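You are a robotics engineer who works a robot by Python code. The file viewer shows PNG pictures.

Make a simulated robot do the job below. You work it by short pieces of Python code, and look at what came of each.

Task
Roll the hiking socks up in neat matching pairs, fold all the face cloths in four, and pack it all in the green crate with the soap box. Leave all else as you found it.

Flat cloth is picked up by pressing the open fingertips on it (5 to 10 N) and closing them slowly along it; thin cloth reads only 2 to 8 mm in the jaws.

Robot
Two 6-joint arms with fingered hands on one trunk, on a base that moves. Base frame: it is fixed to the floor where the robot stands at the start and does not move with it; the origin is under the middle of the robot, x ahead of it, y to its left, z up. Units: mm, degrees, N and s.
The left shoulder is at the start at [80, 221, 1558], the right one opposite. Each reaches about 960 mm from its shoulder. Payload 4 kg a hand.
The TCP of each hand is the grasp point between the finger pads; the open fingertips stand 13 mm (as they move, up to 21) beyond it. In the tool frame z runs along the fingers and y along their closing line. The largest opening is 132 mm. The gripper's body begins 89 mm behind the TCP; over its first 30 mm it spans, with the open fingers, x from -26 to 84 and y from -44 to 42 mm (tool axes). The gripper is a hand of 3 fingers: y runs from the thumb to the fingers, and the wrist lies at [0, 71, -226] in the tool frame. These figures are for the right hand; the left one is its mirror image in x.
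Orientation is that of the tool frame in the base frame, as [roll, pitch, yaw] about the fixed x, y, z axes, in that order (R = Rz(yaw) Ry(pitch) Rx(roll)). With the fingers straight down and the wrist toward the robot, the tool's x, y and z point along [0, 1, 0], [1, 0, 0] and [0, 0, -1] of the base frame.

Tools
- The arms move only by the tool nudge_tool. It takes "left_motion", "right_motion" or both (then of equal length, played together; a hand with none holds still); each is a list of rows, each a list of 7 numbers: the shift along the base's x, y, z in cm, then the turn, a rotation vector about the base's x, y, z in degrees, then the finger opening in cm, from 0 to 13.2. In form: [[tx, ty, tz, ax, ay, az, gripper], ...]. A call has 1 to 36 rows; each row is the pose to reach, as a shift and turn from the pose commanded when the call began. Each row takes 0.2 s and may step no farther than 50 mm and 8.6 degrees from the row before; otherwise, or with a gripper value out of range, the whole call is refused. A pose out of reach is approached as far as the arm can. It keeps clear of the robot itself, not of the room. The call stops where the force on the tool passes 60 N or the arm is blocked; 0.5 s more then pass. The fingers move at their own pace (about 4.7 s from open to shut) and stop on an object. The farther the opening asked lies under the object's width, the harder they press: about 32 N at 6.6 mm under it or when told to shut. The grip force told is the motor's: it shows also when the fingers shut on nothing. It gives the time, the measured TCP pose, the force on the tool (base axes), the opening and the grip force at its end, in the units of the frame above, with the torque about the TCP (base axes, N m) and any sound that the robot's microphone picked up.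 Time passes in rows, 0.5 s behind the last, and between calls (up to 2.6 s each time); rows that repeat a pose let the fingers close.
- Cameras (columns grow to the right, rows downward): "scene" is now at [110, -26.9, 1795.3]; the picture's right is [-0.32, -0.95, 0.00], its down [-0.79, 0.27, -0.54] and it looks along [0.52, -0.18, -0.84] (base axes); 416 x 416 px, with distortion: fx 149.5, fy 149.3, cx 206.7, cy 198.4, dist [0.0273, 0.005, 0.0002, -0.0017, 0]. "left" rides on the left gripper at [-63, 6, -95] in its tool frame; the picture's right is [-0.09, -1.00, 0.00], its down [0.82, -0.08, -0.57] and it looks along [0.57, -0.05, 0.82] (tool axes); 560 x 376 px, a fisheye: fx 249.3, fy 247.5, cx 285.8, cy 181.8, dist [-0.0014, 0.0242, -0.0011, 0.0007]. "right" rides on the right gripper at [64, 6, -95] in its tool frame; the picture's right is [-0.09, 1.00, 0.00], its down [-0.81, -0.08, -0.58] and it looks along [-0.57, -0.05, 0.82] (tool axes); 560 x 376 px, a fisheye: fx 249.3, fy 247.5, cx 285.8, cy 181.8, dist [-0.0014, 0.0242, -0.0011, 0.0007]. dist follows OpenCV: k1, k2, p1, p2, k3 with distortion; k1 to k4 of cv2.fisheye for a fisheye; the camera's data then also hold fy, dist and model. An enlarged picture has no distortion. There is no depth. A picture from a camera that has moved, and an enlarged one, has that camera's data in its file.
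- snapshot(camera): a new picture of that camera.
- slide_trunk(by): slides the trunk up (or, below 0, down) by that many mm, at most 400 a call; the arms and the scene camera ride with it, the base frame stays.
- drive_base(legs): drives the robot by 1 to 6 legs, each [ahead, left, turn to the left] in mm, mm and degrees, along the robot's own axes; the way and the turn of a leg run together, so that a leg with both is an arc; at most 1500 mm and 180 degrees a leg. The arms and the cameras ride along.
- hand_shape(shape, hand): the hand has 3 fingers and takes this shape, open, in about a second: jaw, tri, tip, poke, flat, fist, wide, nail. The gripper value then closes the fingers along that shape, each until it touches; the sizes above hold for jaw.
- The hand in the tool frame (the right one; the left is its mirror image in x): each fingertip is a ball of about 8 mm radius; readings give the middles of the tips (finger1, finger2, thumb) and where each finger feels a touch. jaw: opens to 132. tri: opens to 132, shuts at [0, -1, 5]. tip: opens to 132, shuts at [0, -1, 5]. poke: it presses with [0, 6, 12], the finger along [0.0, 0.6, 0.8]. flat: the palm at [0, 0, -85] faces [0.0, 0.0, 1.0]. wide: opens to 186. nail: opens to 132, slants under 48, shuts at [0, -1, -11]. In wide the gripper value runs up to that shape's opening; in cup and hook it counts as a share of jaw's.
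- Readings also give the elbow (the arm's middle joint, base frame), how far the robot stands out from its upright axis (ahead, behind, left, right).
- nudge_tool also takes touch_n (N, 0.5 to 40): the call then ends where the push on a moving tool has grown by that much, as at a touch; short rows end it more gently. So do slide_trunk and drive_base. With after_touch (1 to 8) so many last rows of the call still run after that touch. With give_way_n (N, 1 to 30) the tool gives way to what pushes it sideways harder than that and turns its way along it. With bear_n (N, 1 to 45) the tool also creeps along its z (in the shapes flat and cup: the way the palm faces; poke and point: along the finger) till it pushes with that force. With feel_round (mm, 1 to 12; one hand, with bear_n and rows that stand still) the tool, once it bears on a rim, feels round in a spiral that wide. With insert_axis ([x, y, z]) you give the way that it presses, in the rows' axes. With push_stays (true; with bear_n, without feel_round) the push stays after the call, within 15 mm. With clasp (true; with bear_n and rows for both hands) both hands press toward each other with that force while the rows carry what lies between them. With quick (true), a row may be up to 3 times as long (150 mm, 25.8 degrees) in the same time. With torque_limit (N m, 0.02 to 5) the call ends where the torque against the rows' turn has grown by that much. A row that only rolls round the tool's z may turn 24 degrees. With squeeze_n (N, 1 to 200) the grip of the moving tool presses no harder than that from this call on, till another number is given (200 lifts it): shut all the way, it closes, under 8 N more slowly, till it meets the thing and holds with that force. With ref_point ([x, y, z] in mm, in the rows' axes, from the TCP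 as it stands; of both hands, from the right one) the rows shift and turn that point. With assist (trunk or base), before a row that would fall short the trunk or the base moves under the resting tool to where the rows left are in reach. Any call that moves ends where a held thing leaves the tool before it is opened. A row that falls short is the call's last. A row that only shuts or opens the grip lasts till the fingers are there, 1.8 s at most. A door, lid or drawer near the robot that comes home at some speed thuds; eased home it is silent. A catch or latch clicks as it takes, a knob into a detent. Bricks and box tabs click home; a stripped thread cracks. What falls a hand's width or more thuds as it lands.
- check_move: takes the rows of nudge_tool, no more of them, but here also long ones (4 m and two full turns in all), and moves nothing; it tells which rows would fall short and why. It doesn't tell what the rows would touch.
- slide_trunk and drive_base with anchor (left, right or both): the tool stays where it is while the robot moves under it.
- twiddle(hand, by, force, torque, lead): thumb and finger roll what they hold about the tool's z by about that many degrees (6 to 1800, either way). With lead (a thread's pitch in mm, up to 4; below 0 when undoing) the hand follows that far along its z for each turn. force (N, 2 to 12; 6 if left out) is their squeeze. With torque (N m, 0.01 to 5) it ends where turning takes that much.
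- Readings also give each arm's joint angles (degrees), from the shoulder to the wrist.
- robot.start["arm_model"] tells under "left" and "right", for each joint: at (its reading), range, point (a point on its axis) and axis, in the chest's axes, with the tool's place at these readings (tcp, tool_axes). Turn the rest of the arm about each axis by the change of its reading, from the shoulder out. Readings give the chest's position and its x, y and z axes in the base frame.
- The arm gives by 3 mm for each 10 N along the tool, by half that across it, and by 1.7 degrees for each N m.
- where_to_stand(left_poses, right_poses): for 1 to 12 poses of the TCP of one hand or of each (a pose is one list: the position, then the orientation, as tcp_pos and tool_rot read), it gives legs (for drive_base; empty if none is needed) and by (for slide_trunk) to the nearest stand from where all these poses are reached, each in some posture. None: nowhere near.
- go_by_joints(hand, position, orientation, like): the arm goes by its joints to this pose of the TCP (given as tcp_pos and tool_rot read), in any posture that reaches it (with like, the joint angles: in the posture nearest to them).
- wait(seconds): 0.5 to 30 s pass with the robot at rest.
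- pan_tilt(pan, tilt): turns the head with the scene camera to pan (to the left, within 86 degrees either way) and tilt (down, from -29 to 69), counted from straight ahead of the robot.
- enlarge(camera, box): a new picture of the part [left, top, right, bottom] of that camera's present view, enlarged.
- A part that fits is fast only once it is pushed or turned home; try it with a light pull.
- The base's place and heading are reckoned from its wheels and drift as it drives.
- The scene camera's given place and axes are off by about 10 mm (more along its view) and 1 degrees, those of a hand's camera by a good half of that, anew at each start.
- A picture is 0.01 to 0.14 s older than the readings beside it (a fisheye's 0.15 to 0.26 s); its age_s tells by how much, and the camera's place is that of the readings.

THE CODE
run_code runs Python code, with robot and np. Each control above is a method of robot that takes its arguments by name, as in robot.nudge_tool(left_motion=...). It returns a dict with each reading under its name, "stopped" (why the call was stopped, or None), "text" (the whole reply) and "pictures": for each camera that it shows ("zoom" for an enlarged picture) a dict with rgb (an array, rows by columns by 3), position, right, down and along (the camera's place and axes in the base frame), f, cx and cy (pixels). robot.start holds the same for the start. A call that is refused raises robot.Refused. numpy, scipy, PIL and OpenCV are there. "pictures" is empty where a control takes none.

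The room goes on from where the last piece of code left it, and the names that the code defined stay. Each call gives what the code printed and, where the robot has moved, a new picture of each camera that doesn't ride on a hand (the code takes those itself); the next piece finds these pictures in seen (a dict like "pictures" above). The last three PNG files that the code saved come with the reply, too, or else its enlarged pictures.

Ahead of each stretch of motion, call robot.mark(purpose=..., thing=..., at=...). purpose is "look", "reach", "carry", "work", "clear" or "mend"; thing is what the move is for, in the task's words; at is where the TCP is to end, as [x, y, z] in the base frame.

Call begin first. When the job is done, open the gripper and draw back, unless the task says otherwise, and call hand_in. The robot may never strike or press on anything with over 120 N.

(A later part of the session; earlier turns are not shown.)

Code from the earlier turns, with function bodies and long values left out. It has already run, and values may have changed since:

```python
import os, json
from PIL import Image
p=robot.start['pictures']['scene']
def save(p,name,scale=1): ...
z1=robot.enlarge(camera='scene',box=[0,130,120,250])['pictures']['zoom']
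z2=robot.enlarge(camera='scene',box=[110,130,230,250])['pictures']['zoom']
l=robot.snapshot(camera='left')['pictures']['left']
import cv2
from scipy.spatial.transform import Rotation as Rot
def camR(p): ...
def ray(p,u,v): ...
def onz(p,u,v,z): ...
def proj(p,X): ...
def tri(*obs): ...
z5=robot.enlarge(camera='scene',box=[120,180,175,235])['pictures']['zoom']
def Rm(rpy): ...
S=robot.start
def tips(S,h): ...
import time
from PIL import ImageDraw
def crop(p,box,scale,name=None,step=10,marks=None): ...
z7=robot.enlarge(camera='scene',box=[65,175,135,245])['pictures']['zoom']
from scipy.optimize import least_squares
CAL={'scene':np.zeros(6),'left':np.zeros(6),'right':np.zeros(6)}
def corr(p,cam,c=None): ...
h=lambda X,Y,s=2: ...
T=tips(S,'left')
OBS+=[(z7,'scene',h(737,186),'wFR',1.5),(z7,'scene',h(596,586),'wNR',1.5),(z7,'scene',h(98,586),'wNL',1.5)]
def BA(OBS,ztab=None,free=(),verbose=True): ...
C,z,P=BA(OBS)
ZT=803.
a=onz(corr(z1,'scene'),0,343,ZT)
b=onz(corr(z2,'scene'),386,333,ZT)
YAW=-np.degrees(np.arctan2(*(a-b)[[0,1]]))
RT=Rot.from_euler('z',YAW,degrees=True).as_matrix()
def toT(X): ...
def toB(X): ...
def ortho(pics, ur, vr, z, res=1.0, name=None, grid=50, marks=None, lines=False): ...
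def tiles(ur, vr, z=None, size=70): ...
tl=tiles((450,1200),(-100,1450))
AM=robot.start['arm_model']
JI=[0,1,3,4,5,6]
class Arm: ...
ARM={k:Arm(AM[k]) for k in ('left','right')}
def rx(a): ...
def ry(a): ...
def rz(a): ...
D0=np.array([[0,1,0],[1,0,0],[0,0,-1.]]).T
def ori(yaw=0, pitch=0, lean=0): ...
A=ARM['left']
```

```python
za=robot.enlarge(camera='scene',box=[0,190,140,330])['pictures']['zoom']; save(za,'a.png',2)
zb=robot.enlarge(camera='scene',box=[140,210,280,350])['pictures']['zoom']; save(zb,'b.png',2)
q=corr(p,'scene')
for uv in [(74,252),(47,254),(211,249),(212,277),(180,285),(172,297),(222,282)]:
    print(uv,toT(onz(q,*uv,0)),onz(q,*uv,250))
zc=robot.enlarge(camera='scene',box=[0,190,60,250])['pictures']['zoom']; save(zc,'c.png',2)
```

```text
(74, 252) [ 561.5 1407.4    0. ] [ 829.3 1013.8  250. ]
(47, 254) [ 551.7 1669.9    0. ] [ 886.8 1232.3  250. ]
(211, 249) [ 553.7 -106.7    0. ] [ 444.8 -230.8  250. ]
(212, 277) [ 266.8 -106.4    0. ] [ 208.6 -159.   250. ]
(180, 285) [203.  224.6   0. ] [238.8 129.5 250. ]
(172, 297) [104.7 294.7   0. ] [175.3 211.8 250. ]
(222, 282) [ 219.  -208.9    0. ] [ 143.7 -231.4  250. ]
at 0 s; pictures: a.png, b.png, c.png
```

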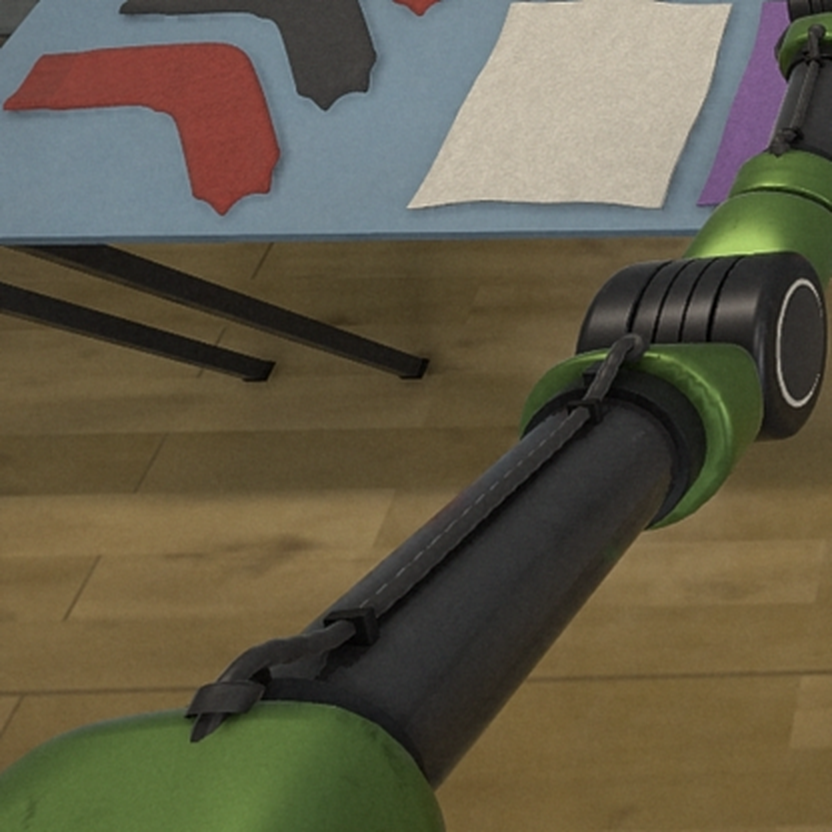

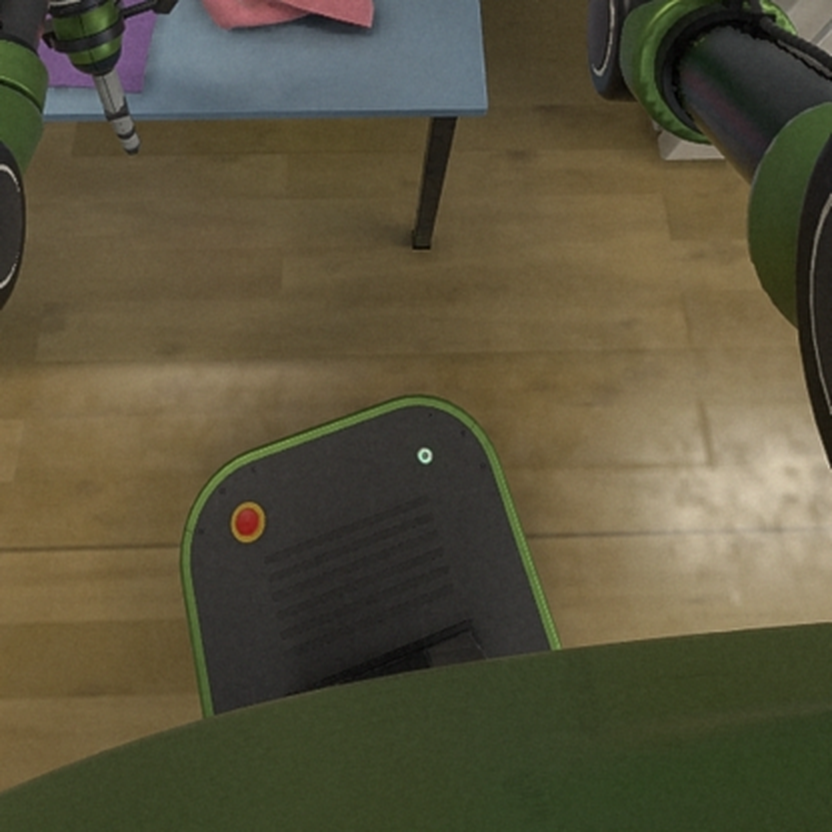

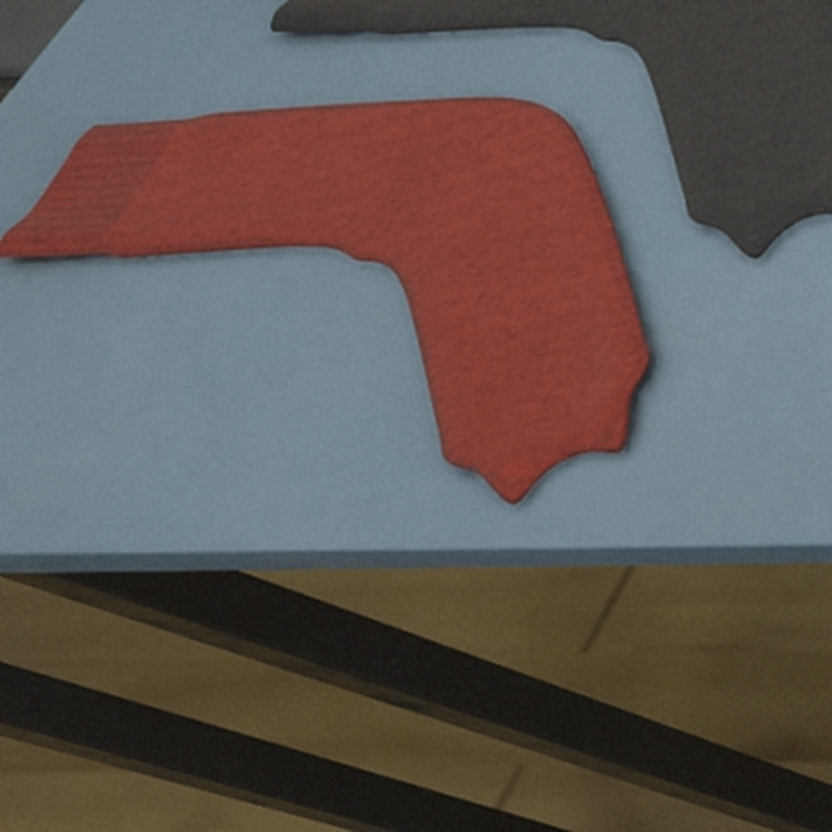

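```python
ql=corr(l,'left')
for zz in (200,250,300): print(zz,onz(ql,965/2,55/2,zz),onz(ql,930/2,190/2,zz), onz(corr(zb,'scene'),470/2,625/2,zz), tri((ql,827/2,166/2),(corr(zb,'scene'),247/2,521/2)))
CH0=np.array(S['chest axes']).T
U_,_,Vt=np.linalg.svd(CH0); CH0=U_@Vt
def chest_of(u,v,hd,zc):
    return np.array([u,v,zc])+rz(hd)@np.array([5,0,0]), rz(hd)
SEEDS={'left':[[-10,20,60,5,-100,10],[0,0,80,40,-80,90],[-20,0,80,-40,-80,-90],[-10,0,90,15,-50,160],[-10,0,90,-15,-50,-160]]}
SEEDS['right']=SEEDS['left']
def best_ik(hand,pT,RT_,stand,seeds=None):
    c,Rc=chest_of(*stand); A=ARM[hand]; out=[]
    for s in (seeds or SEEDS[hand]):
        q,e=A.ik(Rc.T@(np.array(pT)-c),Rc.T@RT_,s,it=25)
        if e<1: out.append((A.margin(q),q))
    return max(out,key=lambda t:t[0]) if out else (-1,None)
legs=[(712,1320),(848,1268),(982,1220),(1118,1170)]
feet=[(603,1088),(738,1038),(873,988),(1006,938)]
t0=time.time()
for stand in [(330,1100,0,1500),(380,1100,0,1400),(380,1120,-10,1400),(380,1120,-10,1300),(400,1120,0,1300)]:
    print(stand)
    for hand,pts,yaws in (('left',legs,(3,183,93)),('right',feet,(128,-52,-142))):
        for yw in yaws:
            print('  ',hand,yw,[round(best_ik(hand,[*pt,ZT+15],ori(yw),stand)[0]) for pt in pts])
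print(time.time()-t0)
```

```text
200 [-114.1 -134.3  200. ] [-119.3  135.2  200. ] [ -65.8 -130.3  200. ] (array([152.6, 135.1, 256.7]), [0.1, 0.1])
250 [ -71.6 -123.7  250. ] [-76.5 129.  250. ] [ -60.2 -127.3  250. ] (array([152.6, 135.1, 256.7]), [0.1, 0.1])
300 [ -29.1 -113.2  300. ] [-33.7 122.7 300. ] [ -54.6 -124.2  300. ] (array([152.6, 135.1, 256.7]), [0.1, 0.1])
(330, 1100, 0, 1500)
   left 3 [-1, 2, -1, -1]
   left 183 [-1, 9, 17, -1]
   left 93 [24, 33, -1, -1]
   right 128 [16, 31, 44, -1]
   right -52 [28, 17, 19, -1]
   right -142 [11, 14, 32, 32]
(380, 1100, 0, 1400)
   left 3 [-1, -1, -1, -1]
   left 183 [-1, 7, 11, 19]
   left 93 [11, 18, 27, -1]
   right 128 [-1, 15, 27, 39]
   right -52 [20, 5, 0, 8]
   right -142 [21, 4, 23, 33]
(380, 1120, -10, 1400)
   left 3 [-1, -1, -1, -1]
   left 183 [0, 9, 12, 18]
   left 93 [11, 18, 25, 22]
   right 128 [3, 18, 30, 43]
   right -52 [15, 3, 1, -1]
   right -142 [8, 10, 25, 36]
(380, 1120, -10, 1300)
   left 3 [-1, -1, -1, -1]
   left 183 [-1, 6, 9, 12]
   left 93 [-1, 5, 13, 27]
   right 128 [-1, 6, 17, 29]
   right -52 [2, -1, -1, -1]
   right -142 [4, 7, 19, 29]
(400, 1120, 0, 1300)
   left 3 [-1, -1, -1, -1]
   left 183 [4, 8, 10, 14]
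   left 93 [1, 7, 15, 31]
   right 128 [-1, 2, 15, 25]
   right -52 [8, -1, -1, -1]
   right -142 [4, 4, 19, 28]
3.39345121383667
at 0 s; pictures: none, as the robot has not moved
```

```python
from scipy.interpolate import PchipInterpolator, CubicSpline
from scipy.spatial.transform import Slerp, RotationSpline
ST=dict(robot.start)
CMD={}
def sync(hands=('left','right')):
    for h_ in hands: CMD[h_]=[toT(ST[h_+'_tcp_pos']),RT.T@Rm(ST[h_+'_tool_rot']),CMD[h_][2] if h_ in CMD else ST[h_+'_opening']]
sync()
def upd(r):
    global LAST
    LAST=r
    for k,v in r.items():
        if k not in('pictures',): ST[k]=v
    return r
def pose(h_): return toT(ST[h_+'_tcp_pos']),RT.T@Rm(ST[h_+'_tool_rot'])
def ypl(R):
    a=Rot.from_matrix(R@D0.T).as_euler('xyz',degrees=True); return np.array([a[2],-a[1],a[0]])
def rep(r=None,hands=('left','right')):
    r=r or LAST
    print('t',r.get('time'),'stopped:',r.get('stopped'))
    for h_ in hands:
        p_,R=pose(h_)
        print(' ',h_,p_,'ypl',ypl(R),'F',toT(ST[h_+'_ft_force']),'open',ST[h_+'_opening'],'grip',ST[h_+'_grasp_force'],'q',np.round(np.array(ST[h_+'_joint angles'])[JI]).tolist())
    known=set(robot.start.keys())
    for k,v in r.items():
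        if k not in known: print('  ',k,':',v)
def stand_now():
    x,y,hd=ST['robot x, y, heading']; t=toT([x,y,0]); return (t[0],t[1],hd-YAW,ST['chest position'][2])
def path(wps,step=40,astep=8,ease=True,smooth=True):
    # wps: {hand:[(pos,R,open),...]}; returns {hand:[(pos,R,open)...]} rows
    F={}; n=None
    for h_,w in wps.items():
        P=[CMD[h_][0]];Rs=[CMD[h_][1]];O=[CMD[h_][2]]
        for a in w:
            P.append(P[-1] if a[0] is None else np.array(a[0],float)); Rs.append(Rs[-1] if a[1] is None else a[1]); O.append(O[-1] if a[2] is None else a[2])
        F[h_]=(np.array(P),Rot.from_matrix(np.array(Rs)),np.array(O,float)); n=len(P)
    seg=np.zeros(n-1)
    for P,Rs,O in F.values():
        seg=np.maximum(seg,np.maximum(np.linalg.norm(np.diff(P,axis=0),axis=1)/step,np.degrees((Rs[1:]*Rs[:-1].inv()).magnitude())/astep))
    s=np.r_[0,np.cumsum(np.maximum(seg,0.05))]; ss=np.linspace(0,s[-1],600)
    G={}; dc=np.zeros(599)
    for h_,(P,Rs,O) in F.items():
        fp=PchipInterpolator(s,P) if (smooth and n>2) else (lambda t,P=P:np.array([np.interp(t,s,P[:,i]) for i in range(3)]).T)
        fr=Slerp(s,Rs); G[h_]=(fp,fr,O)
        pp=fp(ss); rr=fr(ss)
        dc=np.maximum(dc,np.maximum(np.linalg.norm(np.diff(pp,axis=0),axis=1)/step,np.degrees((rr[1:]*rr[:-1].inv()).magnitude())/astep))
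    c=np.r_[0,np.cumsum(dc+1e-6)]; L=c[-1]
    if ease and L>1.5:
        m=int(np.ceil(L+1)); w=np.ones(m); w[0]=w[-1]=0.5
    else:
        m=max(1,int(np.ceil(L-1e-3))); w=np.ones(m)
    t=np.interp(np.cumsum(w)/w.sum()*L,c,ss).clip(0,s[-1])
    out={}
    for h_,(fp,fr,O) in G.items():
        idx=np.searchsorted(s,t-1e-9).clip(1,n-1)
        out[h_]=list(zip(fp(t),fr(t).as_matrix(),O[idx]))
    return out
def torows(h_,rows):
    p0,R0,_=CMD[h_]
    return [[float(x) for x in np.r_[toB(p_-p0)/10,toB(np.degrees(Rot.from_matrix(R@R0.T).as_rotvec())),o/10]] for p_,R,o in rows]
def simq(rows,verbose=True,stand=None,q0=None):
    out={}
    if stand is None:
        c=toT(ST['chest position']); Rc=RT.T@np.array(ST['chest axes']).T
    else: c,Rc=chest_of(*stand)
    for h_,rr in rows.items():
        A=ARM[h_]; q=np.array(ST[h_+'_joint angles'])[JI] if q0 is None else q0[h_]; ms=[]; dq=0
        for p_,R,o in rr:
            q2,e=A.ik(Rc.T@(p_-c),Rc.T@R,q,it=25); ms.append(round(A.margin(q2)) if e<2 else -round(e)); dq=max(dq,np.abs(q2-q).max()); q=q2
        out[h_]=q
        if verbose: print(h_,len(rr),'margins',ms,'end q',np.round(q),'max dq',round(dq))
    return out
def play(rows,**kw):
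    n=len(next(iter(rows.values()))); i=0
    while i<n:
        k=n-i if n-i<=36 else min(36,int(np.ceil((n-i)/2)))
        args={h_+'_motion':torows(h_,rr[i:i+k]) for h_,rr in rows.items()}
        z0=ST['chest position'][2]
        r=upd(robot.nudge_tool(**args,**kw))
        for h_,rr in rows.items(): CMD[h_]=list(rr[i+k-1])
        special=r['stopped'] or any(x in kw for x in('bear_n','give_way_n'))
        for h_ in rows:
            p_,R=pose(h_)
            if special or np.linalg.norm(p_-CMD[h_][0])>6: sync([h_])
        if r['stopped']: break
        i+=k
    return r
def chk(rows):
    r=robot.check_move(**{h_+'_motion':torows(h_,rr[:36]) for h_,rr in rows.items()}); print(r['text'])
def go(left=None,right=None,step=40,astep=8,ease=True,smooth=True,dry=False,**kw):
    w={k:v for k,v in (('left',left),('right',right)) if v is not None}
    rows=path(w,step,astep,ease,smooth)
    if dry: simq(rows); chk(rows); return rows
    return play(rows,**kw)
def mark(purpose,thing,at): robot.mark(purpose=purpose,thing=thing,at=[float(x) for x in toB(at)])
def leg_to(u,v,hd):
    s=stand_now(); d=rz(s[2]).T@np.array([u-s[0],v-s[1],0]); return [float(d[0]),float(d[1]),float(hd-s[2])]
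print(stand_now())
SA=(370,1120,-10,1420)
def rel(pT,R,standto):
    # the pose now that becomes (pT,R) after the robot has gone to standto
    s=stand_now(); Rr=rz(s[2]-standto[2])
    return np.array([s[0],s[1],s[3]])+Rr@(np.array(pT)-np.array([standto[0],standto[1],standto[3]])),Rr@R
for pt,yw in (([900,1400,930],168),):
    print(best_ik('left',pt,ori(yw),SA))
for yw in (160,170,180,190,200): print(yw,[round(best_ik('left',[*pt,ZT+15],ori(yw),SA)[0]) for pt in legs],best_ik('left',[*legs[0],ZT+15],ori(yw),SA)[1])
print([round(best_ik('right',[*pt,ZT+15],ori(128),SA)[0]) for pt in feet])
pl,Rl=rel([950,1370,930],ori(170),SA); pr,Rr=rel([850,800,930],ori(128),SA)
print(pl,ypl(Rl),pr,ypl(Rr))
rows=go(left=[((CMD['left'][0]+pl)/2,ori(105),70),(pl,Rl,70)],right=[((CMD['right'][0]+pr)/2,ori(85),70),(pr,Rr,70)],dry=True)
```

```text
(np.float64(0.2235760206802611), np.float64(-1.0816717445587545), np.float64(16.97271748967443), 1557.8)
(np.float64(16.565407046643145), array([ 24.7,  -1.4, 116.5,  17. , -78.9, 155.4]))
160 [24, 8, 3, 2] [ 17.2 -34.7 123.2  21.2 -53.8 145.6]
170 [9, -1, -1, -1] [ 12.9 -35.4 123.5  10.8 -49.5 162.9]
180 [-1, 5, 9, 15] None
190 [13, 19, 22, 30] [   3.8  -35.3  123.4  -13.5  -50.2 -158.7]
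200 [24, 32, 34, 37] [  -0.3  -34.5  123.1  -23.3  -55.1 -142. ]
[7, 22, 33, 47]
[ 403.7  484.8 1067.8] [-163.   -0.    0.] [ 573.2  -68.6 1067.8] [155.  -0.   0.]
left 24 margins [1, -4, -9, -10, -8, -3, 1, 2, 4, 7, 9, 12, 15, 18, 21, 24, 27, 30, 32, 34, 27, 20, 13, 9] end q [ 18.   5. 109.  12. -76. 163.] max dq 7
right 24 margins [3, 1, 0, 0, 0, 0, 1, 2, 3, 5, 7, 8, 10, 12, 14, 16, 18, 20, 22, 24, 26, 28, 29, 30] end q [  -5.    5.  109.  -28.  -85. -138.] max dq 6
left hand would fall short: row 2, 3, 4, 5, 6, 7, 8, 24 (row 2: joint 5 at its end (1 is at the shoulder); short by 8.0 mm and 4.0 degrees; another posture of the arm reaches the last pose; with assist the robot looks for a place from which the rows are in reach)
left fingertips at the last pose, as now bent (base frame): [[452.0, 359.0, 1064.0], [452.0, 335.0, 1064.0], [601.0, 348.0, 1065.0]]
right fingertips at the last pose, as now bent (base frame): [[464.0, -190.0, 1064.0], [480.0, -173.0, 1064.0], [583.0, -281.0, 1065.0]]
at 0 s; pictures: scene
```

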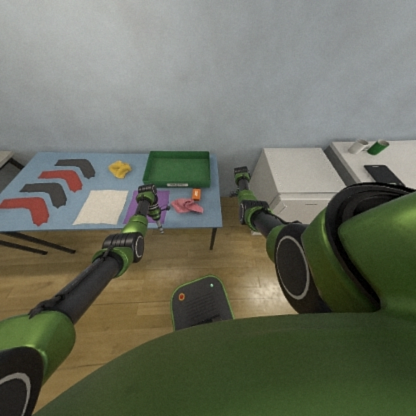

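```python
pl,Rl=rel([950,1370,930],ori(-170),SA); pr,Rr=rel([850,800,930],ori(128),SA)
a=CMD['left'][0]; b=CMD['right'][0]
ml=a+(pl-a)*[.45,.45,.2]; mr=b+(pr-b)*[.45,.45,.2]
W=dict(left=[(ml,ori(-60,10),62),(pl,Rl,62)],right=[(mr,ori(88,10),62),(pr,Rr,62)])
rows=go(**W,dry=True)
print(leg_to(*SA[:3]))
```

```text
left 22 margins [1, 0, -5, -5, -2, 1, 3, 5, 8, 12, 16, 19, 23, 26, 30, 33, 36, 33, 23, 12, 2, -12] end q [  15.    4.  110.   -3.  -75. -172.] max dq 10
right 22 margins [4, 4, 4, 6, 7, 9, 10, 13, 15, 17, 19, 21, 22, 24, 25, 26, 27, 28, 29, 29, 30, 30] end q [  -5.    5.  109.  -28.  -85. -138.] max dq 6
left hand would fall short: row 3, 4, 5, 22 (row 3: joint 5 at its end (1 is at the shoulder); short by 12.0 mm and 8.0 degrees; no clear posture reaches the last pose from here; it does with the base 71.0 mm ahead and 71.0 to the left; it does with the tool turned by [14.0, 5.0, 0.0] degrees about the base axes; with assist the robot looks for a place from which the rows are in reach)
left fingertips at the last pose, as now bent (base frame): [[452.0, 333.0, 1064.0], [460.0, 311.0, 1064.0], [596.0, 373.0, 1065.0]]
right fingertips at the last pose, as now bent (base frame): [[464.0, -190.0, 1064.0], [480.0, -173.0, 1064.0], [583.0, -281.0, 1065.0]]
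[680.9324154610067, 964.3079197159726, -26.97271748967443]
at 0 s; pictures: scene
```

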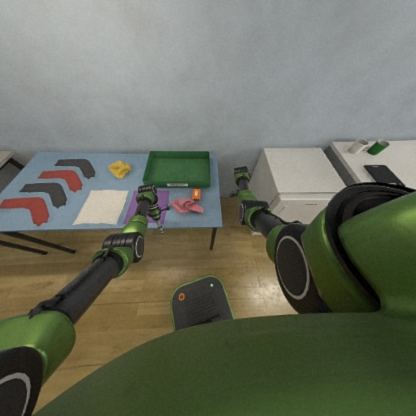

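```python
pl,Rl=rel([950,1370,930],ori(-150),SA)
ml=a+(pl-a)*[.45,.45,.12]
W=dict(left=[(ml,ori(-55,16),62),(pl,Rl,62)],right=[(mr,ori(88,10),62),(pr,Rr,62)])
rows=path(W); simq(rows)
def arc_to(u,v,hd):
    a_,l_,t_=leg_to(u,v,hd); th=np.radians(t_)
    if abs(th)<1e-3: return [a_,l_,t_]
    V=np.array([[np.sin(th),-(1-np.cos(th))],[1-np.cos(th),np.sin(th)]])/th
    x=np.linalg.solve(V,[a_,l_]); return [float(x[0]),float(x[1]),t_]
mark('reach','hiking socks',[950,1370,930])
play(rows); rep()
r=upd(robot.drive_base(legs=[arc_to(*SA[:3])])); sync(); rep(); print(stand_now())
```

```text
left 19 margins [1, 0, -2, 0, 1, 3, 6, 9, 13, 17, 20, 22, 25, 28, 30, 33, 34, 24, 18] end q [  12.    5.  109.  -18.  -78. -154.] max dq 10
right 19 margins [4, 4, 5, 6, 8, 10, 12, 14, 17, 19, 21, 23, 25, 26, 27, 28, 29, 30, 30] end q [  -5.    5.  109.  -28.  -85. -138.] max dq 7
t 2.0 stopped: None
  left [499.7 271.9 913.8] ypl [ 5.4  2.2 -1.3] F [ 0.3  0.1 -0.1] open 61.2 grip 0.1 q [-12.0, 30.0, 48.0, 1.0, -116.0, 0.0]
  right [ 625.2 -228.5  917.6] ypl [35.8  2.5  1.1] F [ 0.4 -0.2  0.1] open 61.5 grip 0.1 q [18.0, 26.0, 55.0, -22.0, -111.0, -40.0]
   left hand out of reach, approached as far as the arm can : row 3 (row 3: joint 5 at its end (1 is at the shoulder); short by 12.0 mm and 8.0 degrees)
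   left joints allow a turn about the tool's z of : [170.0, -170.0]
   right joints allow a turn about the tool's z of : [20.0, -130.0]
t 8.5 stopped: None
  left [ 915.  1188.7  914.4] ypl [-18.8   2.2  -1.3] F [ 0.1 -0.1  0.1] open 61.5 grip 0.1 q [-12.0, 30.0, 48.0, 1.0, -116.0, 0.0]
  right [823.1 680.4 918. ] ypl [11.5  2.5  1.1] F [0.4 0.1 0. ] open 61.8 grip 0.0 q [18.0, 26.0, 55.0, -22.0, -112.0, -40.0]
(np.float64(349.79592243065053), np.float64(1146.4808862998502), np.float64(-7.627282510325571), 1557.8)
at 8 s; pictures: scene
```

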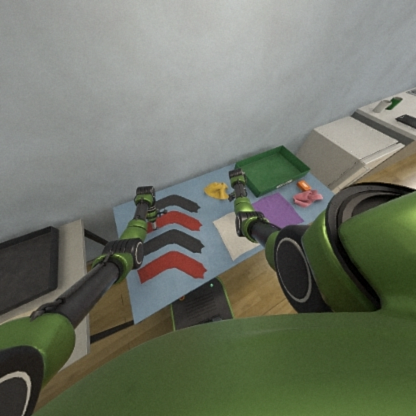

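```python
def play(rows,strict=True,**kw):
    n=len(next(iter(rows.values()))); i=0
    while i<n:
        k=n-i if n-i<=36 else min(36,int(np.ceil((n-i)/2)))
        args={h_+'_motion':torows(h_,rr[i:i+k]) for h_,rr in rows.items()}
        if strict and 'assist' not in kw:
            t=robot.check_move(**args)['text']
            if 'fall short' in t: raise RuntimeError(t)
        r=upd(robot.nudge_tool(**args,**kw))
        for h_,rr in rows.items(): CMD[h_]=list(rr[i+k-1])
        short=any('out of reach' in key for key in r)
        special=r['stopped'] or short or any(x in kw for x in('bear_n','give_way_n'))
        for h_ in rows:
            p_,R=pose(h_)
            if special or np.linalg.norm(p_-CMD[h_][0])>6: sync([h_])
        if short or (r['stopped'] and 'touch_n' not in kw):
            rep(r); raise RuntimeError('ended early')
        if r['stopped']: break
        i+=k
    return r
tl=tiles((480,1260),(-150,1470))
o=ortho(tl,(480,1260),(-150,1470),ZT,1.0,'a.png')
```

```text
at 8 s; pictures: a.png
```

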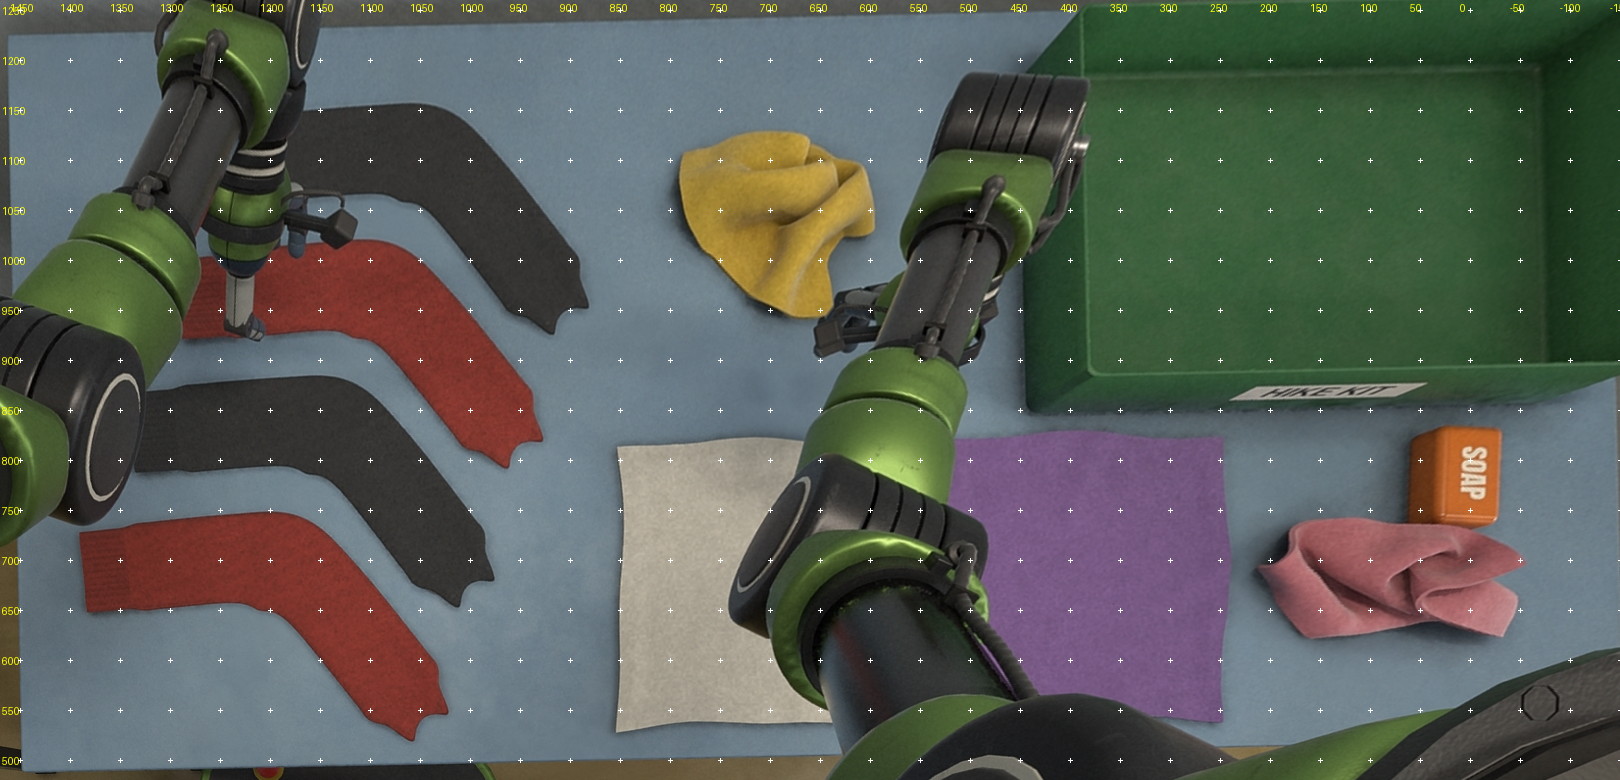

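```python
def chest_now(): return toT(ST['chest position']), RT.T@np.array(ST['chest axes']).T
def jway(h_,pT,R,opening=None,seeds=None,n=6,posf=None):
    # waypoints whose orientation follows a joint-space blend, position along a straight line
    c,Rc=chest_now(); A=ARM[h_]; q0=np.array(ST[h_+'_joint angles'])[JI]; sol=[]
    for s in (seeds or [q0]+SEEDS[h_]):
        q,e=A.ik(Rc.T@(np.array(pT)-c),Rc.T@R,s,it=40)
        if e<1: sol.append((np.abs(q-q0).max()-min(A.margin(q),15)*3,q))
    q1=min(sol,key=lambda t:t[0])[1]; out=[]
    for t in np.linspace(0,1,n+1)[1:-1]:
        x,Rq,_,_=A.fk(q0+(q1-q0)*t)
        out.append((CMD[h_][0]+(np.array(pT)-CMD[h_][0])*(t if posf is None else posf(t)),Rc@Rq,opening))
    return out+[(np.array(pT,float),R,opening)]
G2L=np.array([1106,1169.]); G2F=np.array([996,947.]); OFF=np.array([-272.7,94.5])
DZ=-138
pl=np.r_[G2L,ZT+75-DZ]; pr=np.r_[G2F,ZT+75-DZ]
pf=lambda t:np.array([t,t,t*t])
W=dict(left=jway('left',pl,ori(-168),62,posf=pf),right=jway('right',pr,ori(128),62,posf=pf))
for w in W['left']: print(w[0],ypl(w[1]))
rows=go(**W,dry=True)
st=stand_now()[:3]+(1420,)
for pt in (G2L,G2L+OFF/2,G2L+OFF,G2L+OFF*1.5): print(best_ik('left',[*pt,ZT+15],ori(-168),st))
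for pt in (G2F,G2F+OFF/2,G2F+OFF,G2F+OFF*1.5): print(best_ik('right',[*pt,ZT+15],ori(128),st))
```

```text
[ 946.8 1185.4  917.2] [-38.8  14.9  -7.5]
[ 978.6 1182.2  925.7] [-63.   25.   -5.7]
[1010.5 1178.9  939.8] [-91.5  28.4   1.9]
[1042.3 1175.6  959.6] [-120.2   23.3    8.7]
[1074.2 1172.3  985. ] [-145.3   12.3    8.6]
[1106. 1169. 1016.] [-168.   -0.    0.]
left 21 margins [1, 4, 7, 10, 13, 17, 21, 24, 28, 32, 35, 39, 42, 42, 42, 41, 41, 41, 41, 35, 32] end q [ -12.   42.   45.  -24.  -53. -140.] max dq 8
right 21 margins [5, 7, 8, 10, 12, 14, 16, 18, 19, 21, 23, 25, 27, 28, 30, 32, 33, 35, 37, 38, 39] end q [ -16.   29.   66.  -35.  -76. -116.] max dq 4
every row is in reach
left fingertips at the last pose, as now bent (base frame): [[1359.0, 815.0, 1012.0], [1357.0, 791.0, 1012.0], [1436.0, 796.0, 1013.0]]
right fingertips at the last pose, as now bent (base frame): [[1203.0, 649.0, 1011.0], [1225.0, 658.0, 1011.0], [1243.0, 580.0, 1012.0]]
(np.float64(18.868719366216965), array([ -11.6,   48.3,   20.9,  -32.5,  -38.3, -128.5]))
(np.float64(29.09072934782381), array([ -11.6,   13.3,   79.4,  -22.8,  -59.3, -142.9]))
(np.float64(27.628588161399904), array([ -11.7,   -9. ,  105.2,  -22.1,  -62.5, -144.4]))
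(np.float64(25.439136516724517), array([ -11.9,  -31.5,  121.6,  -23.6,  -57. , -141.4]))
(np.float64(47.97926911801703), array([ -16.4,   30.2,   53.8,  -37.4,  -67. , -109.5]))
(np.float64(34.42401969749618), array([ -25.3,    8.3,   86. ,  -37.5,  -80.6, -108.6]))
(np.float64(23.50368134406456), array([-40.4,  -7.7, 103.9, -39.7, -91.5, -98. ]))
(np.float64(8.439786518818991), array([ -65.5,  -17.5,  112.5,  -38.9, -106.6,  -77.8]))
at 8 s; pictures: scene
```

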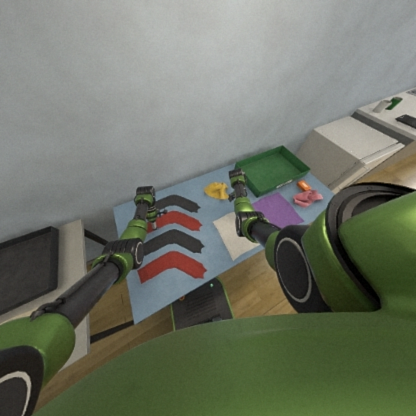

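```python
mark('reach','far dark hiking sock',np.r_[G2L,ZT+75])
play(rows); rep()
upd(robot.slide_trunk(by=DZ)); sync(); rep()
def snap(cam): return robot.snapshot(camera=cam)['pictures'][cam]
l1=snap('left'); r1=snap('right'); s1=snap('scene')
save(l1,'a.png',2); save(r1,'b.png',2)
o1=ortho([corr(l1,'left')],(850,1250),(850,1300),ZT+4,0.7); o2=ortho([corr(r1,'right')],(850,1250),(850,1300),ZT+4,0.7)
def orthos(picsets,ur,vr,z,res,name,marks=None,grid=50):
    ims=[]
    for ps in picsets:
        ortho(ps,ur,vr,z,res,'_t.png',grid=grid,marks=marks); ims.append(np.array(Image.open('_t.png')))
    os.remove('_t.png'); Image.fromarray(np.hstack(ims)).save(name)
orthos([[corr(l1,'left')],[corr(r1,'right')]],(780,1250),(820,1300),ZT+4,0.7,'c.png',marks=[G2L,G2F])
```

```text
t 14.0 stopped: None
  left [1105.4 1170.2 1017. ] ypl [-167.8   -0.     0.1] F [-0.5 -0.5  0. ] open 61.5 grip 0.0 q [-12.0, 40.0, 48.0, -24.0, -55.0, -141.0]
  right [ 996.1  947.2 1015.6] ypl [127.8  -0.    0. ] F [ 0.3  0.1 -0.3] open 61.8 grip 0.0 q [-16.0, 28.0, 67.0, -35.0, -76.0, -116.0]
   left joints allow a turn about the tool's z of : [20.0, -30.0]
   right joints allow a turn about the tool's z of : [80.0, -40.0]
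t 16.4 stopped: None
  left [1104.5 1170.2  879.1] ypl [-167.8    0.1    0.1] F [-0.1  0.1  0.3] open 61.5 grip 0.0 q [-12.0, 40.0, 48.0, -24.0, -55.0, -141.0]
  right [996.  947.5 878.5] ypl [127.9  -0.    0. ] F [ 0.1  0.1 -0.2] open 61.8 grip 0.0 q [-16.0, 29.0, 67.0, -35.0, -76.0, -116.0]
at 16 s; pictures: scene, a.png, b.png, c.png
```

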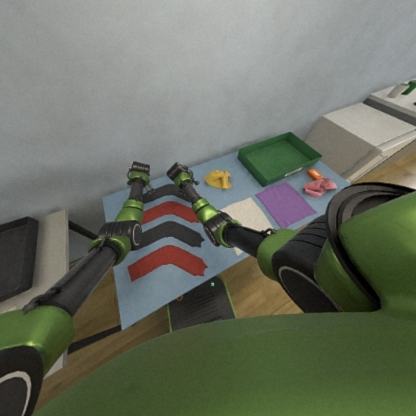

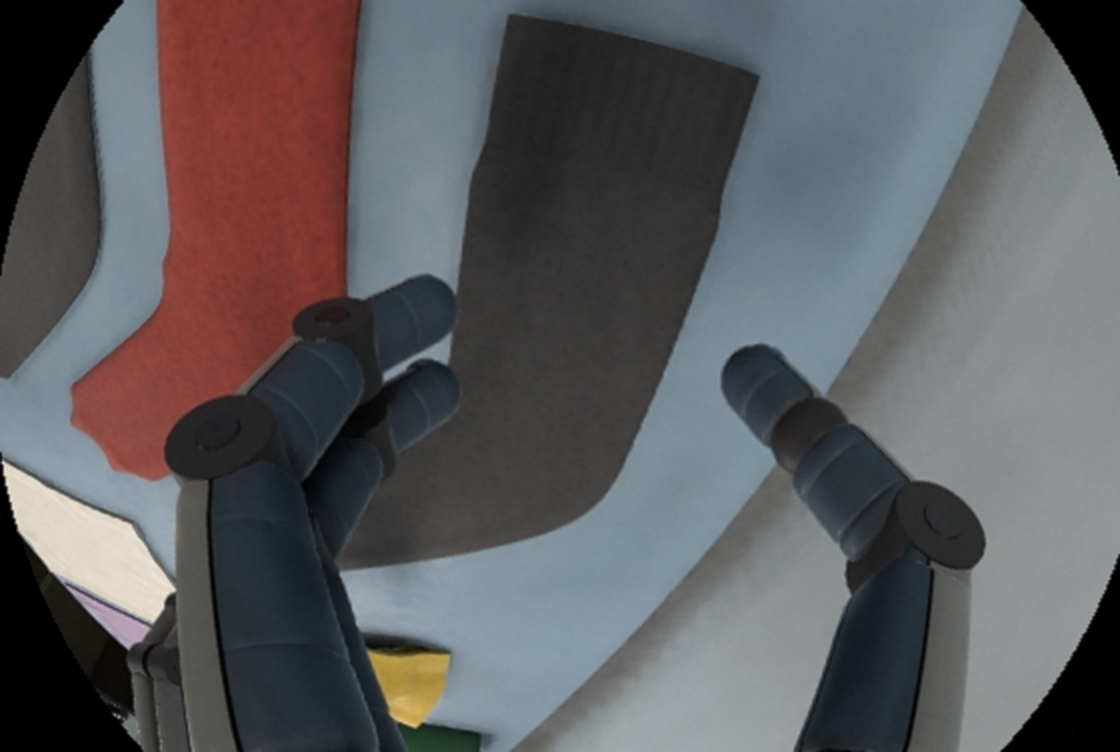

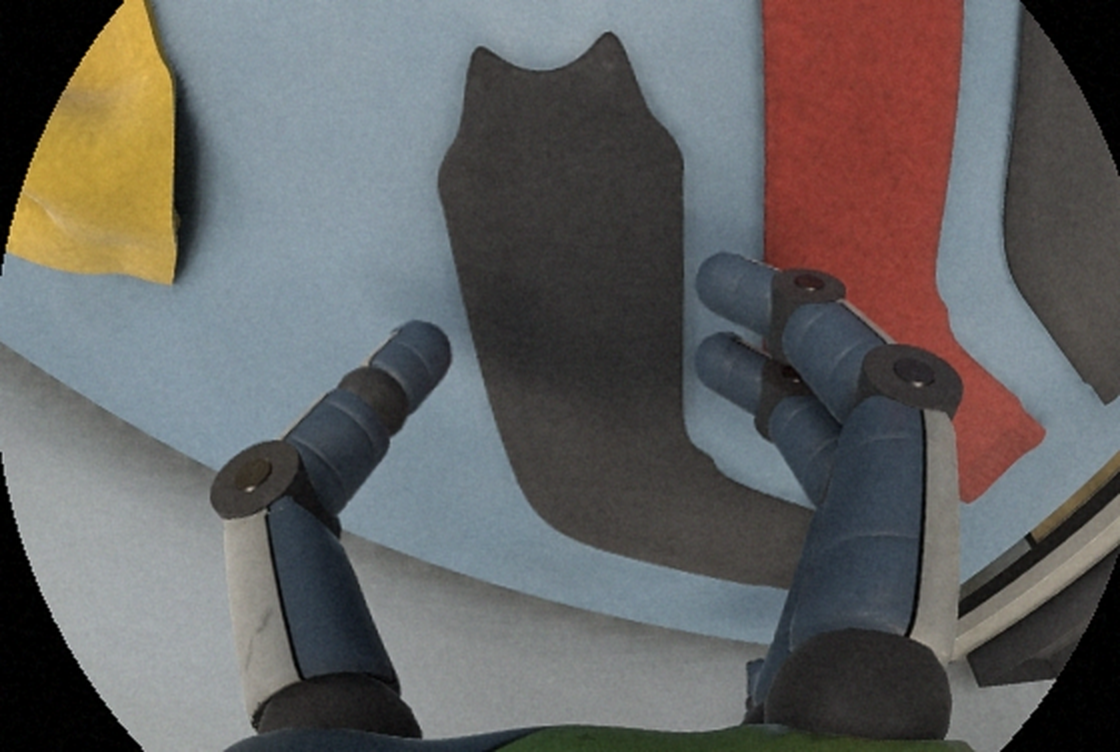

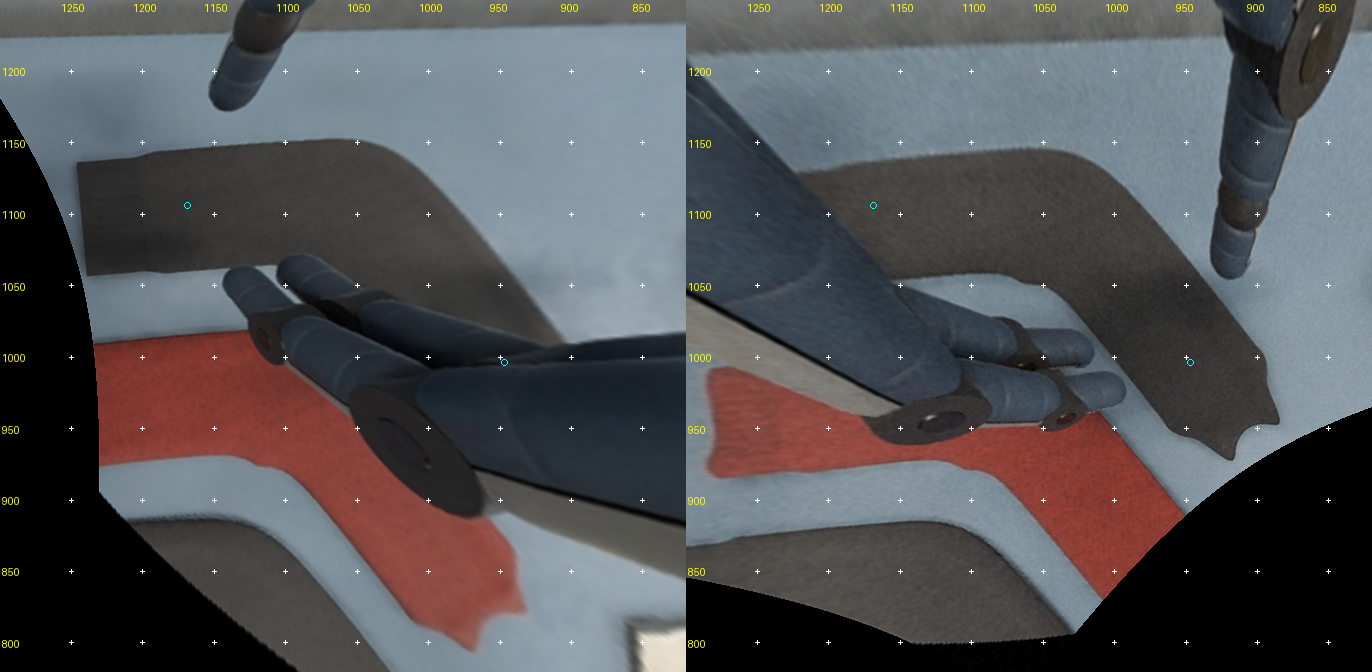

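```python
G2L=np.array([1104,1172.]); G2F=np.array([996,946.])
go(left=[(np.r_[G2L,ZT+25],ori(-172),60)],right=[(np.r_[G2F,ZT+25],ori(128),60)],step=25)
def still(hands,n,opening=None,**kw):
    rows={}
    for h_ in hands:
        o=CMD[h_][2] if opening is None else opening
        os_=np.linspace(CMD[h_][2],o,n+1)[1:]
        rows[h_]=[(CMD[h_][0],CMD[h_][1],float(x)) for x in os_]
    return play(rows,strict=False,**kw)
BOTH=('left','right')
r=still(BOTH,5,bear_n=6); rep(); print(r['text'])
```

```text
t 19.3 stopped: None
  left [1104.7 1172.1  815.3] ypl [-172.2    0.3   -0.1] F [-0.3 -0.2  1.4] open 60.9 grip 0.0 q [-11.0, 46.0, 27.0, -27.0, -39.0, -138.0]
  right [996.1 945.9 815.3] ypl [128.3   0.1   0.1] F [0.1 0.3 1. ] open 60.3 grip 0.1 q [-16.0, 30.0, 54.0, -38.0, -67.0, -110.0]
   left_mean force : [-0.16, -0.34, 0.2]
   right_mean force : [0.29, 0.25, 0.07]
   left joints allow a turn about the tool's z of : [20.0, -10.0]
   right joints allow a turn about the tool's z of : [40.0, -50.0]
time: 19.3
left_tcp_pos: [1397.3, 801.0, 815.3]
left_tool_rot: [179.7, 0.1, -99.1]
left_ft_force: [-0.3, -0.1, 1.4]
left_mean force: [-0.16, -0.34, 0.2]
left_wrist_torque: [0.03, 0.0, 0.02]
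left_opening: 60.9
left_grasp_force: 0.0
left_shape: jaw
left_fingertips: [[-11.6, 38.3, 5.0], [12.1, 37.9, 5.4], [0.2, -38.6, 4.2]]
left_joint angles: [-11.0, 45.5, 0.0, 26.7, -27.1, -38.6, -137.5]
left_elbow: [1069.0, 995.0, 1184.0]
right_tcp_pos: [1227.8, 616.1, 815.3]
right_tool_rot: [179.9, -0.1, -158.6]
right_ft_force: [0.2, 0.3, 1.0]
right_mean force: [0.29, 0.25, 0.07]
right_wrist_torque: [-0.07, 0.06, -0.03]
right_opening: 60.3
right_grasp_force: 0.1
right_shape: jaw
right_fingertips: [[12.3, 38.2, 5.1], [-12.0, 38.3, 5.7], [0.3, -39.0, 3.6]]
right_joint angles: [-16.2, 30.0, 0.0, 54.4, -37.5, -67.0, -109.8]
right_elbow: [866.0, 731.0, 1115.0]
left joints allow a turn about the tool's z of: [20.0, -10.0]
right joints allow a turn about the tool's z of: [40.0, -50.0]
trunk travel left (down, up): [-672.0, 168.0]
robot x, y, heading: [667.5, 995.7, -24.5]
stands out: [820.0, 290.0, 300.0, 310.0]
chest position: [670.0, 994.1, 1420.1]
chest axes: [[0.9117, -0.4109, -0.0034], [0.4109, 0.9117, 0.0], [0.0031, -0.0014, 1.0]]
head pan, tilt: [-18.8, 56.8]
at 19 s; pictures: scene
```

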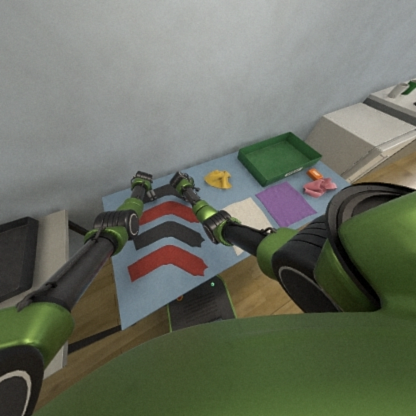

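```python
mark('work','far dark hiking sock',np.r_[G2L,812])
def pinch(hands,bear=6,pre=3,n=10,post=3,squeeze=15,to=0):
    rows={}
    for h_ in hands:
        o=CMD[h_][2]
        os_=[o]*pre+list(np.linspace(o,to,n+1)[1:])+[to]*post
        rows[h_]=[(CMD[h_][0],CMD[h_][1],float(x)) for x in os_]
    return play(rows,strict=False,bear_n=bear,squeeze_n=squeeze)
r=pinch(BOTH,pre=4,n=12); rep()
l2=snap('left'); r2=snap('right')
def side(ps,name,scale=1.5):
    ims=[np.array(Image.fromarray(np.asarray(q['rgb']).astype(np.uint8)).resize((int(q['rgb'].shape[1]*scale),int(q['rgb'].shape[0]*scale)),Image.LANCZOS)) for q in ps]
    H=max(i.shape[0] for i in ims); Image.fromarray(np.hstack([np.pad(i,((0,H-i.shape[0]),(0,0),(0,0))) for i in ims])).save(name)
side([l2,r2],'a.png')
```

```text
t 27.1 stopped: None
  left [1105.8 1171.5  813.1] ypl [-172.2   -0.2   -0.1] F [-2.1 -1.1  5.1] open 10.8 grip 15.0 q [-11.0, 47.0, 23.0, -29.0, -36.0, -135.0]
  right [996.4 946.4 812.6] ypl [128.4  -0.    0. ] F [-0.5  1.8  5.7] open 12.0 grip 14.9 q [-16.0, 30.0, 53.0, -38.0, -66.0, -109.0]
   left_mean force : [-0.75, -0.41, 5.5]
   right_mean force : [0.32, 0.75, 5.39]
   left joints allow a turn about the tool's z of : [20.0, 0.0]
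   right joints allow a turn about the tool's z of : [40.0, -50.0]
at 27 s; pictures: scene, a.png
```

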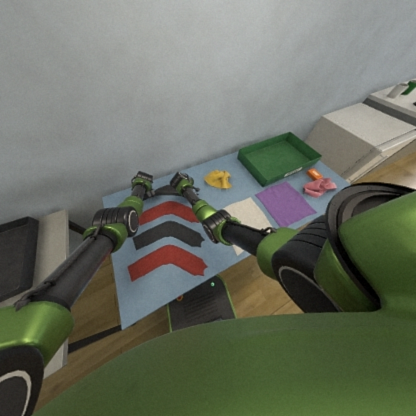

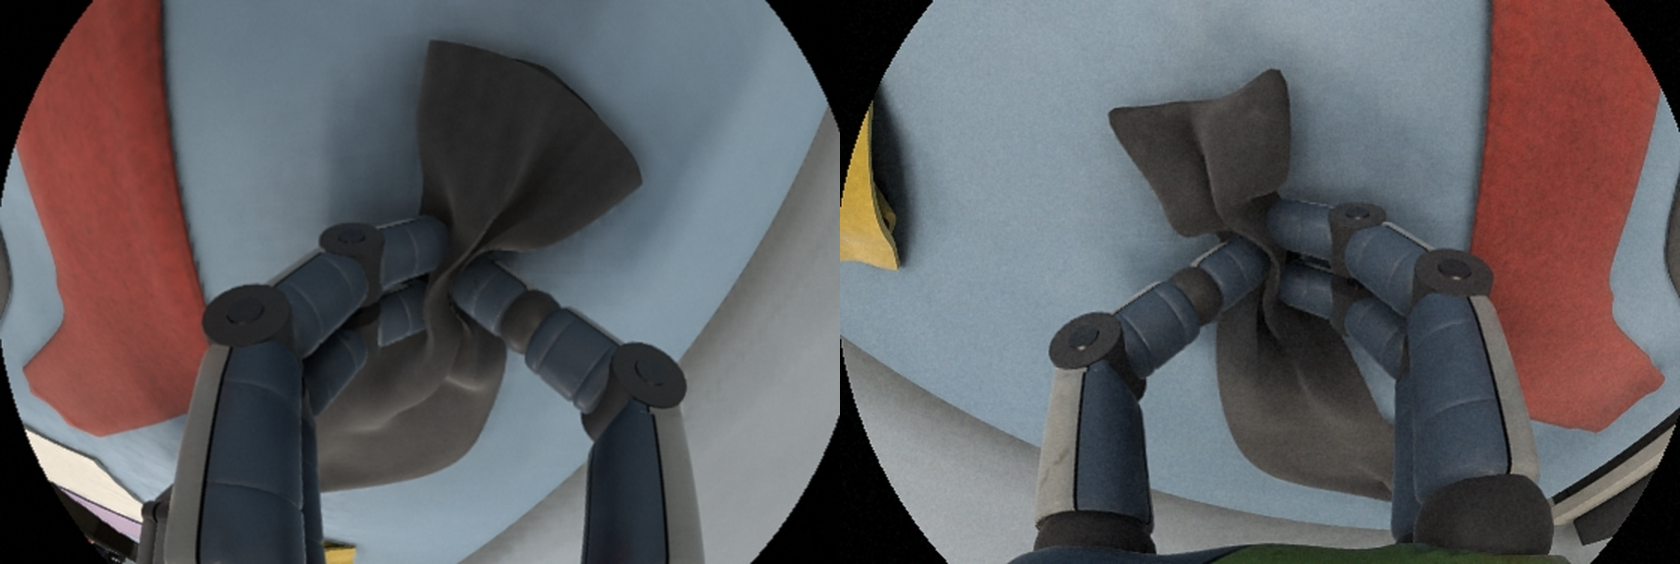

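```python
ZT=798.
PL=pose('left')[0][:2].copy(); PR=pose('right')[0][:2].copy()
CMD['left'][2]=0; CMD['right'][2]=0
mark('carry','far dark hiking sock',np.r_[PL+OFF,ZT+25])
def both_at(d,z,o=None): return dict(left=[(np.r_[PL+dd,zz],None,o) for dd,zz in zip(d,z)],right=[(np.r_[PR+dd,zz],None,o) for dd,zz in zip(d,z)])
go(**both_at([OFF*0.02,OFF*0.25,OFF*0.85],[ZT+50,ZT+85,ZT+85]),step=25); rep()
l3=snap('left'); r3=snap('right'); side([l3,r3],'a.png')
def zoomT(uc,vc,z=None,size=70):
    sc=corr(snap('scene'),'scene'); uv=proj(sc,toB([uc,vc,ZT if z is None else z]))[0]
    x=int(np.clip(uv[0]-size/2,0,416-size)); y=int(np.clip(uv[1]-size/2,0,416-size))
    return robot.enlarge(camera='scene',box=[x,y,x+size,y+size])['pictures']['zoom']
zz=zoomT(830,1140,size=100); save(zz,'b.png',2)
```

```text
t 30.3 stopped: None
  left [ 872.4 1253.3  880.8] ypl [-172.2   -0.1   -0.2] F [ 0.1 -0.7  0.2] open 10.5 grip 15.2 q [-11.0, -2.0, 109.0, -18.0, -70.0, -154.0]
  right [ 764.7 1026.1  879.8] ypl [128.3  -0.    0.1] F [ 0.6  0.5 -0.6] open 11.4 grip 15.2 q [-35.0, -2.0, 109.0, -39.0, -96.0, -109.0]
   left joints allow a turn about the tool's z of : [10.0, -80.0]
   right joints allow a turn about the tool's z of : [30.0, -60.0]
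at 31 s; pictures: scene, a.png, b.png
```

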